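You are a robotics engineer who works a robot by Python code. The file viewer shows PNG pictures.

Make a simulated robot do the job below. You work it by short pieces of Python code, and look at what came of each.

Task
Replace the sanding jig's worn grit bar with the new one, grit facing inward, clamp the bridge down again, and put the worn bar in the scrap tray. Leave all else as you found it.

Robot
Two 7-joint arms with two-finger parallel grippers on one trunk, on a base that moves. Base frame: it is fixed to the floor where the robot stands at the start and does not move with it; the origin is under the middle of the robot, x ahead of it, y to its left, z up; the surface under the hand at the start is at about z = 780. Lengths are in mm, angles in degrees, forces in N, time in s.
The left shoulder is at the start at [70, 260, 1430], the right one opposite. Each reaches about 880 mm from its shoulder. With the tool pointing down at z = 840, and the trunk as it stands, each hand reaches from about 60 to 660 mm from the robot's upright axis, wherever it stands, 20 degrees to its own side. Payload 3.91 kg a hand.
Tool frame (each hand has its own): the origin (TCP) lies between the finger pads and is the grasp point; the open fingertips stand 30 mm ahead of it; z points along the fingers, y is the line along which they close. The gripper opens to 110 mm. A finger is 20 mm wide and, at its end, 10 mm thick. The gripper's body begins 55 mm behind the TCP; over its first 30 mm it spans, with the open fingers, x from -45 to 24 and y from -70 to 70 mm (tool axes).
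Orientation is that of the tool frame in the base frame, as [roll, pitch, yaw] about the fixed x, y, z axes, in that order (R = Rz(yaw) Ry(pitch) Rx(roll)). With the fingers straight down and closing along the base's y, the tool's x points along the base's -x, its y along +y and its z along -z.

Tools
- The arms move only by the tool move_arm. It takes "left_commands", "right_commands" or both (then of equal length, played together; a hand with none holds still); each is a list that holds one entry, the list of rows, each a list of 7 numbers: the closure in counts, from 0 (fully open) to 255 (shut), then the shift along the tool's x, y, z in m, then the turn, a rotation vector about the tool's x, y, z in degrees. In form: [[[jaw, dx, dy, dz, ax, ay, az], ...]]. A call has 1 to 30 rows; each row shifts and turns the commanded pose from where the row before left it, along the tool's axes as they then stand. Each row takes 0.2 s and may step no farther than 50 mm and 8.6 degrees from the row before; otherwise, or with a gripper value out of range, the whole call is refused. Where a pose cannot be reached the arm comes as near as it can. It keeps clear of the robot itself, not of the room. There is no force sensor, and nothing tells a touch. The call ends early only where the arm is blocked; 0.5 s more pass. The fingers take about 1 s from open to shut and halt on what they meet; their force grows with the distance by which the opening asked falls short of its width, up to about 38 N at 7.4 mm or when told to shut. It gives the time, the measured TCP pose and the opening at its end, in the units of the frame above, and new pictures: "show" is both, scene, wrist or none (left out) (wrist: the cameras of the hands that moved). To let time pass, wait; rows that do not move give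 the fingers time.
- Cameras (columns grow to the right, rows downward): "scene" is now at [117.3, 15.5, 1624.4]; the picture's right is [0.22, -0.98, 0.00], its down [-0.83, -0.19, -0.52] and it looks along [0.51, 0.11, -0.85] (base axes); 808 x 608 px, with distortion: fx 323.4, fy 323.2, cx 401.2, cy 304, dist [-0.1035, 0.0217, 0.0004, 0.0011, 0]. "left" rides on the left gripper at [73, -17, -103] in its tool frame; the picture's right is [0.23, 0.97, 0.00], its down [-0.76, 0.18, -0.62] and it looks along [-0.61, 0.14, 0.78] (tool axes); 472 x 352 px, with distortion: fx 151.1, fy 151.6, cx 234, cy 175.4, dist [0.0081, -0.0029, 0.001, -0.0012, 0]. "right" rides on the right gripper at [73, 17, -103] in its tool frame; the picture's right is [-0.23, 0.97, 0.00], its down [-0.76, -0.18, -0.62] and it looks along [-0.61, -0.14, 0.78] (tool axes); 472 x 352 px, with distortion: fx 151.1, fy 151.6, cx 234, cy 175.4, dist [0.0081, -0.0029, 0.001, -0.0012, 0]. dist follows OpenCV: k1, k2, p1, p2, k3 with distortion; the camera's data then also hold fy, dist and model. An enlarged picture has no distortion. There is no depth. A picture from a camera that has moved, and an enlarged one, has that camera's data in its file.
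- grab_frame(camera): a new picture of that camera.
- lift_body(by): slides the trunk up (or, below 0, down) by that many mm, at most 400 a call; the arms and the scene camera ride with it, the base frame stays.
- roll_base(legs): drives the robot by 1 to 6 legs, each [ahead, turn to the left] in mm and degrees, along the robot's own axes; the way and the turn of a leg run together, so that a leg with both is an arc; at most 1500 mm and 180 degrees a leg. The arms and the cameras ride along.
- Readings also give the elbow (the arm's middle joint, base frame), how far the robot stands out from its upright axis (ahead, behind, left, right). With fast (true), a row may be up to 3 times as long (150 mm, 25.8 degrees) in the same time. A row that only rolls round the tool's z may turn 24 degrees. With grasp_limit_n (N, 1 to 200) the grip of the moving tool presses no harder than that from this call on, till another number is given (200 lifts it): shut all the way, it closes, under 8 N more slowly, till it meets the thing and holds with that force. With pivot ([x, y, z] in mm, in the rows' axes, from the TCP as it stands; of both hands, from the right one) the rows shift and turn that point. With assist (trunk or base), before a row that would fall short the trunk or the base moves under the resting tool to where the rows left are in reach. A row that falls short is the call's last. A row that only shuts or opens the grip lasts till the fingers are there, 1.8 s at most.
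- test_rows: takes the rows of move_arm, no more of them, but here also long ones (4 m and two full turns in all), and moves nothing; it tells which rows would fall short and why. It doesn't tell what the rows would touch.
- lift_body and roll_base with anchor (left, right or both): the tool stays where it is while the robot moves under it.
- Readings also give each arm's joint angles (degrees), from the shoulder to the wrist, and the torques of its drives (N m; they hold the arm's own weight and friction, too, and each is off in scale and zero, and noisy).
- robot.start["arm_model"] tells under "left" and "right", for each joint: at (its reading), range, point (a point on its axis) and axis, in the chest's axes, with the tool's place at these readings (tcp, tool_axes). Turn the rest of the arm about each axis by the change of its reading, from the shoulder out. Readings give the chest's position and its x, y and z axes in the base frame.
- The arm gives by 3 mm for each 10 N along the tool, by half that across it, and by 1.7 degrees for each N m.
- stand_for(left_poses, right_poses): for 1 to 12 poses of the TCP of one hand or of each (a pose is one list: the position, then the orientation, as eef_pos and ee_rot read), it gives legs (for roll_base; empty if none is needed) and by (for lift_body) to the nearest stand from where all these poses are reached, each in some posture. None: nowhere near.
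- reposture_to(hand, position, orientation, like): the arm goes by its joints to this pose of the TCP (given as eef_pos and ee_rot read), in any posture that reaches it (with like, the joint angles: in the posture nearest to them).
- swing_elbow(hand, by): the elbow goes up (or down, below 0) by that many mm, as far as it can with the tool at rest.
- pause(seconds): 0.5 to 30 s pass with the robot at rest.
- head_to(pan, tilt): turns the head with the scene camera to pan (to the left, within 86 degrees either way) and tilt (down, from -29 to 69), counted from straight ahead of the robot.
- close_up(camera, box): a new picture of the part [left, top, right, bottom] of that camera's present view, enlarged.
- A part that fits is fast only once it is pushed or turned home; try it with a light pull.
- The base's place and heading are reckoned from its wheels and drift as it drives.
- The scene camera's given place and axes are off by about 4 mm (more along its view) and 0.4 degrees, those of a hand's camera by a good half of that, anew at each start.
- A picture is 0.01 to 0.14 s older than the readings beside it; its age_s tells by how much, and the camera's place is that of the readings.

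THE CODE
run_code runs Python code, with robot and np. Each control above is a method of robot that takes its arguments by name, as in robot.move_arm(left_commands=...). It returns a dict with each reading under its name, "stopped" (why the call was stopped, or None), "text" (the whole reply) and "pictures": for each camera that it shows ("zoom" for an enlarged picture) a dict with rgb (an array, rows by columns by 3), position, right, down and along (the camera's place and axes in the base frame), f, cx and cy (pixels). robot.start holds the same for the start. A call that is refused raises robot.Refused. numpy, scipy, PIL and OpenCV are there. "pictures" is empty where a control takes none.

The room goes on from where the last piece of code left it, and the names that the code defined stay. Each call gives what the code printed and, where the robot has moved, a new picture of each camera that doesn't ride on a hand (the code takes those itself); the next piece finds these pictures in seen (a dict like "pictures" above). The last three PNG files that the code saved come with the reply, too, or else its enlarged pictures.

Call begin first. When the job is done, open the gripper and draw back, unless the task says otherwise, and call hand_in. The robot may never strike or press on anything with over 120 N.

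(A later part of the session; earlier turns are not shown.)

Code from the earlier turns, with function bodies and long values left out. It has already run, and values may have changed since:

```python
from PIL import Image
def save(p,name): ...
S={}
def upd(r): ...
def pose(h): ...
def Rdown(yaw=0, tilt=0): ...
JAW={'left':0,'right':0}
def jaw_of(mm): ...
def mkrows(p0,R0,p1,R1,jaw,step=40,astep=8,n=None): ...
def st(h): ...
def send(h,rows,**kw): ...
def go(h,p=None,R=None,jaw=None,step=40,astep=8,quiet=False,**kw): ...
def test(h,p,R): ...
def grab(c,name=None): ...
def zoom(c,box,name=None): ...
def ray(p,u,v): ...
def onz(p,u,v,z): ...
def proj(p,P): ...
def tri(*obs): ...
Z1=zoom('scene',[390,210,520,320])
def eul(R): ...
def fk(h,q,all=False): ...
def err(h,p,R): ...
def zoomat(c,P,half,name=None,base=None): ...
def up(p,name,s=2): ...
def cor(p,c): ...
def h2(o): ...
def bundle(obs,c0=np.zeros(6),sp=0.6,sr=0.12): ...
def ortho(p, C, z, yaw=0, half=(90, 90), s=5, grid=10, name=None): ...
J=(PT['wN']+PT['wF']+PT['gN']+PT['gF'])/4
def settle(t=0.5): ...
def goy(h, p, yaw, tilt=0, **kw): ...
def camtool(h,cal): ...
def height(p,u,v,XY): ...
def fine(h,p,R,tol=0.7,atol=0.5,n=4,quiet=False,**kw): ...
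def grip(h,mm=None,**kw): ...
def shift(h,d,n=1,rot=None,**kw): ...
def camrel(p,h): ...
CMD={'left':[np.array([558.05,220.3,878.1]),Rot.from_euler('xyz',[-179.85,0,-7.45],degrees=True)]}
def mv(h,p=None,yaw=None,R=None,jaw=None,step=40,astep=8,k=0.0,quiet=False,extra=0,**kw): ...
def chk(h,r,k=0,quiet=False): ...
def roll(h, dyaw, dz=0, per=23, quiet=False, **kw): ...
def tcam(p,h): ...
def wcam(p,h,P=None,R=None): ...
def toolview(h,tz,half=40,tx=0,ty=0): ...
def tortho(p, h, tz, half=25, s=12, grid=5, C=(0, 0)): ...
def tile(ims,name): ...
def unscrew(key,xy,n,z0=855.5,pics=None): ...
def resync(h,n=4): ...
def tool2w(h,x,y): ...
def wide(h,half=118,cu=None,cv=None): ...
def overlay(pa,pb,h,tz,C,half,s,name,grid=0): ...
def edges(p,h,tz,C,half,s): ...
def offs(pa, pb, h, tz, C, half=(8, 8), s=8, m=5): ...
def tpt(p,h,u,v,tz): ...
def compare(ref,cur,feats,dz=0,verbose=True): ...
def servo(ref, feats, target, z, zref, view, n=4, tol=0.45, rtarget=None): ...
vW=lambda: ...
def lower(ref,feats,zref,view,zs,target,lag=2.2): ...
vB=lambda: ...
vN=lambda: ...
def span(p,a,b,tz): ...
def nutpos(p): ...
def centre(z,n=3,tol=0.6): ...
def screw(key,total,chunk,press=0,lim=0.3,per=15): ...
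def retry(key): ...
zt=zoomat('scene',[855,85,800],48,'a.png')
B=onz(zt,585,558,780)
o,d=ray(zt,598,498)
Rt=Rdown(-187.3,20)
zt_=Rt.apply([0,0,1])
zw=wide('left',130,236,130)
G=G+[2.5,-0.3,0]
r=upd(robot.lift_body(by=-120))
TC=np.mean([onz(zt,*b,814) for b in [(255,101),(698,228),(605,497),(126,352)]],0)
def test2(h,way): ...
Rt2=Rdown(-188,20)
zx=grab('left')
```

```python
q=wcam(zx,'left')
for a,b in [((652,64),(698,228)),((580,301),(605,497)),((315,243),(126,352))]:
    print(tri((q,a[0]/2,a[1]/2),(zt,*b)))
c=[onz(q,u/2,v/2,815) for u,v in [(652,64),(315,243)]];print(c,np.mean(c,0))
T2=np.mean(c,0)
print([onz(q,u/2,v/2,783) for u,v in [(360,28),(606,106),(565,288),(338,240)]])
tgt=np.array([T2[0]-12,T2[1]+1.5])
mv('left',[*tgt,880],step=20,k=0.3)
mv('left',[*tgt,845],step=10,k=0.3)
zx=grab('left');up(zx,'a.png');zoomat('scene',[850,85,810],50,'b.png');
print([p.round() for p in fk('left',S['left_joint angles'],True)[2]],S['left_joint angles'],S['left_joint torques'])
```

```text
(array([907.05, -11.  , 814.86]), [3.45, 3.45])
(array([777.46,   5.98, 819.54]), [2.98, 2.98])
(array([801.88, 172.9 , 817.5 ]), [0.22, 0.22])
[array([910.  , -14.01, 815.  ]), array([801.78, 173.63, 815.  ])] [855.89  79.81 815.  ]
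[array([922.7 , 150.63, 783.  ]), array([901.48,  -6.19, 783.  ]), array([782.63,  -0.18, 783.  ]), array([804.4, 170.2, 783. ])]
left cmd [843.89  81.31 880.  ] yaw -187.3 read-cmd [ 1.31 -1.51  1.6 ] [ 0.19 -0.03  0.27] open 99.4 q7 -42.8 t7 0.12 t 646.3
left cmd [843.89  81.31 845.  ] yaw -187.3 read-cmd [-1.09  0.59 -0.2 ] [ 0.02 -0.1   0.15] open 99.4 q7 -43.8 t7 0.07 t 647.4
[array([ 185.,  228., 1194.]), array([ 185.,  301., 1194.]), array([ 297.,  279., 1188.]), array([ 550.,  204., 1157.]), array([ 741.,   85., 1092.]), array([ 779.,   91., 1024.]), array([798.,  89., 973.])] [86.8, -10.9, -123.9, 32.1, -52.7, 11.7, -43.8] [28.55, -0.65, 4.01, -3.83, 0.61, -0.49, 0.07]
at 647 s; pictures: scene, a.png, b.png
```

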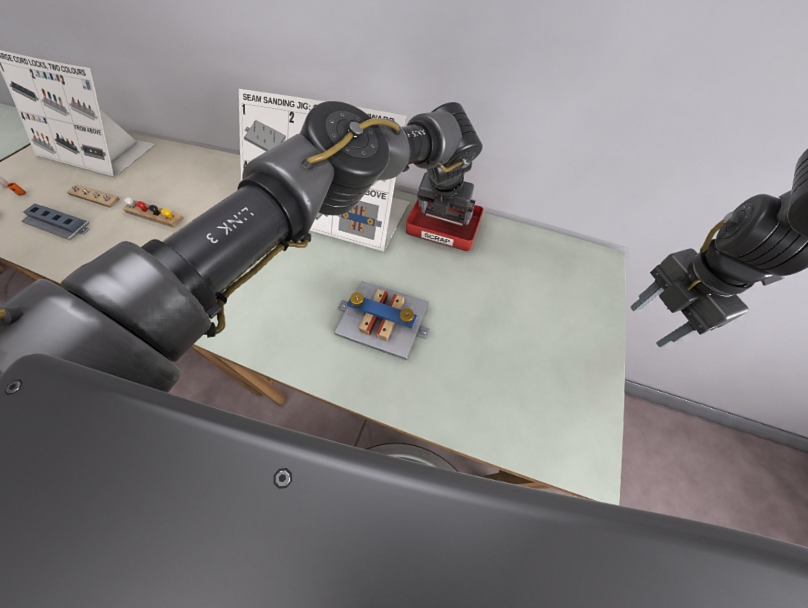

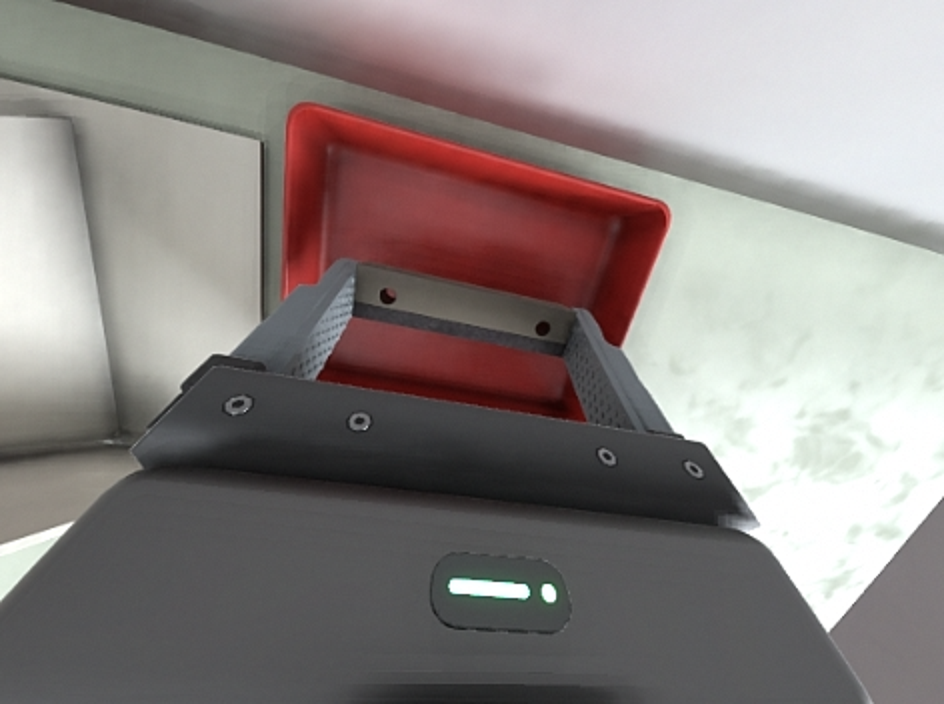

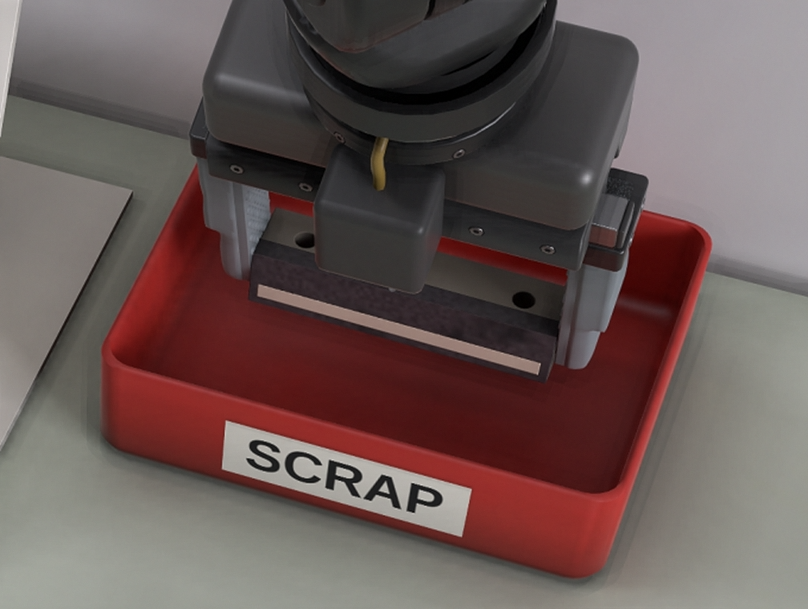

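```python
tgt=tgt+[-6,1]
mv('left',[*tgt,824],step=6);print(S['left_joint torques'])
for z in (820,818,816.5):
    j0=S['left_joint torques'][0]
    e=mv('left',[*tgt,z],step=1.5);print(S['left_joint torques'])
    if S['left_joint torques'][0]<26.3: break
grip('left',110)
mv('left',np.array([*tgt,CMD['left'][0][2]])+[-10,1.4,40],step=6)
mv('left',[800,85,905],step=20)
mv('left',[620,90,920],step=30)
mv('left',[500,380,960],R=Rdown(-187.3),step=35)
zoomat('scene',[850,85,800],50,'a.png');zoomat('scene',J,55,'b.png');
```

```text
left cmd [837.89  82.31 824.  ] yaw -187.3 read-cmd [1.91 0.49 2.5 ] [ 0.02 -0.07  0.11] open 99.4 q7 -43.6 t7 0.04 t 648.9
[28.36, -1.2, 3.82, -4.28, 0.66, -0.36, 0.04]
left cmd [837.89  82.31 820.  ] yaw -187.3 read-cmd [1.01 1.79 1.8 ] [ 0.02 -0.07  0.11] open 99.4 q7 -43.7 t7 0.03 t 649.9
[28.48, -1.51, 3.6, -4.26, 0.7, -0.35, 0.03]
left cmd [837.89  82.31 818.  ] yaw -187.3 read-cmd [0.71 0.09 0.7 ] [0.12 0.01 0.14] open 99.4 q7 -43.9 t7 0.05 t 650.7
[28.03, -1.01, 3.67, -3.82, 0.41, -0.47, 0.05]
left cmd [837.89  82.31 816.5 ] yaw -187.3 read-cmd [0.81 0.09 2.1 ] [-0.26 -0.03  0.1 ] open 99.4 q7 -43.9 t7 -0.03 t 651.1
[24.93, -1.67, 3.29, -3.06, 0.21, 0.03, -0.03]
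left cmd [827.89  83.71 856.5 ] yaw -187.3 read-cmd [1.31 1.39 2.4 ] [ 0.03  0.03 -0.09] open 110.2 q7 -40.3 t7 0.03 t 653.7
left cmd [800.  85. 905.] yaw -187.3 read-cmd [ 0.6 -0.6  2.4] [0.03 0.03 0.01] open 110.2 q7 -32.0 t7 0.01 t 654.9
left cmd [620.  90. 920.] yaw -187.3 read-cmd [1.8 3.9 3. ] [-0.01 -0.27  0.01] open 110.2 q7 4.2 t7 0.12 t 656.8
left cmd [500. 380. 960.] yaw -187.3 read-cmd [1.1 0.1 1.1] [-0.03 -0.2   0.  ] open 110.2 q7 -19.0 t7 0.11 t 659.4
at 659 s; pictures: scene, a.png, b.png
```

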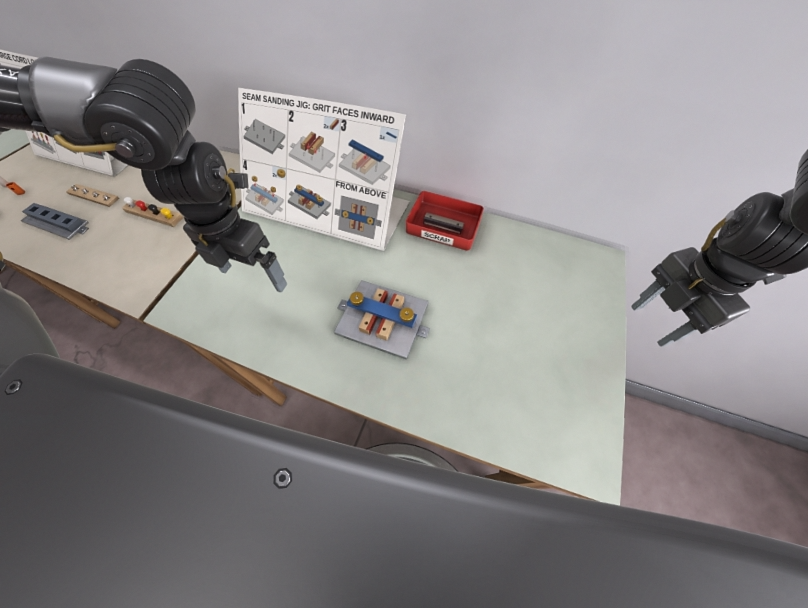

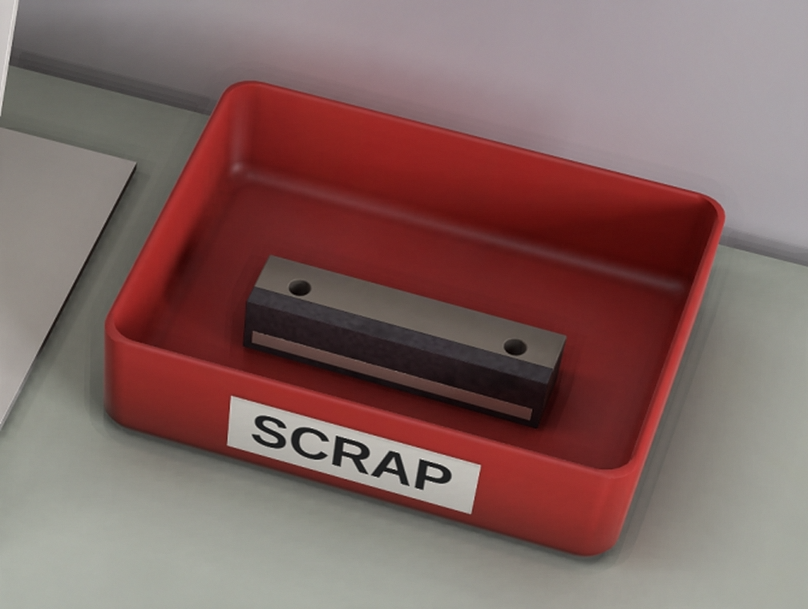

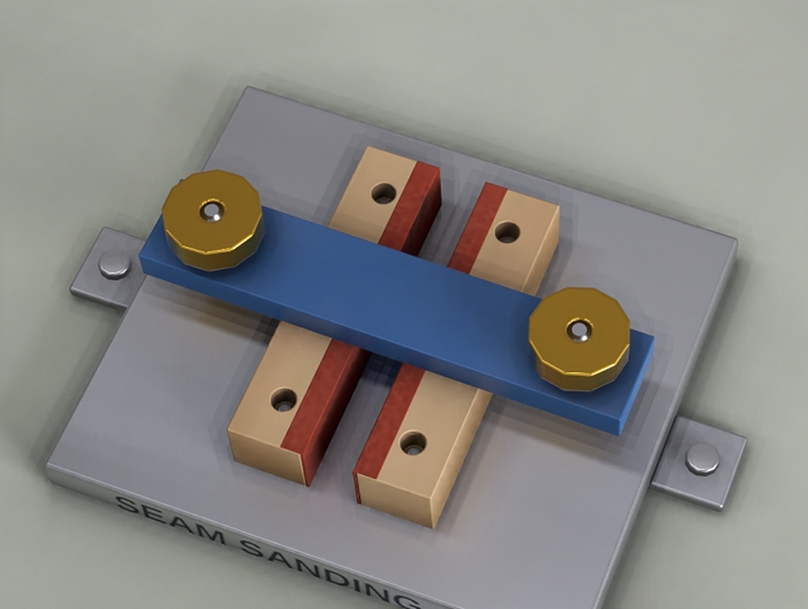

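```python
grip('right',110)
r=upd(robot.lift_body(by=200));settle(2);st('left');st('right')
zoomat('scene',J,40,'a.png');
```

```text
left [500.4, 381.0, 1160.8] [180.0, -0.2, -7.3] open 110.2 q [117.4, 53.9, -119.9, 135.7, -73.6, 5.8, -18.9] stop None t 665.6
right [560.9, -300.4, 1161.1] [-180.0, -0.1, -59.8] open 109.8 q [115.7, 49.3, -120.4, 121.6, -72.6, 8.6, 39.1] stop None t 665.6
at 666 s; pictures: scene, a.png
```

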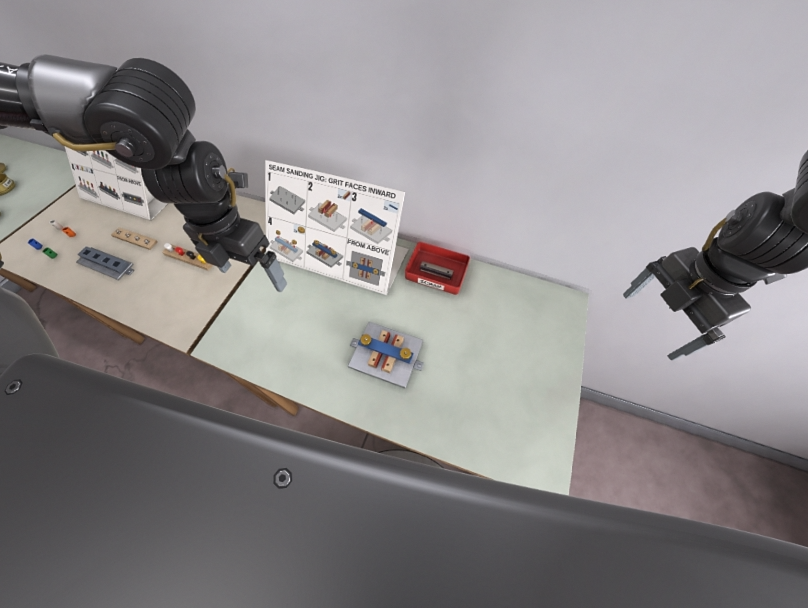

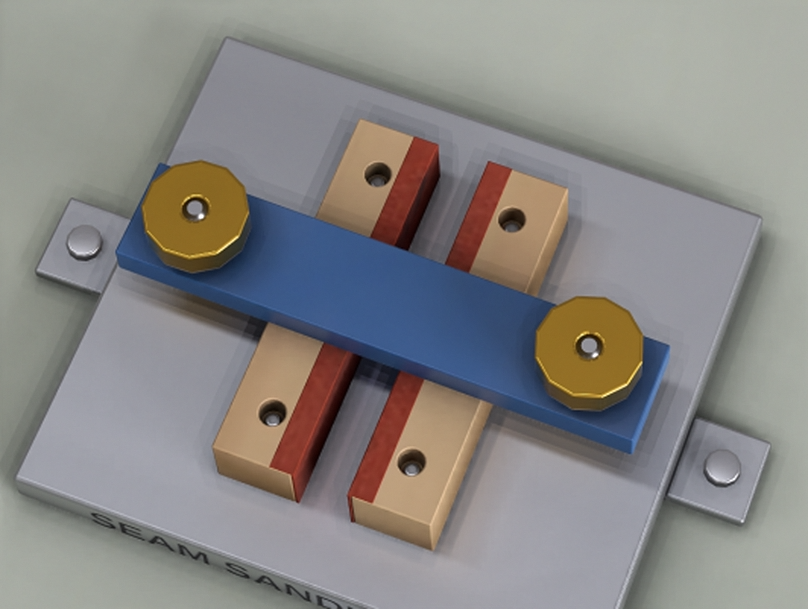

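Request:
hand_in()

```text
Handed in.
```

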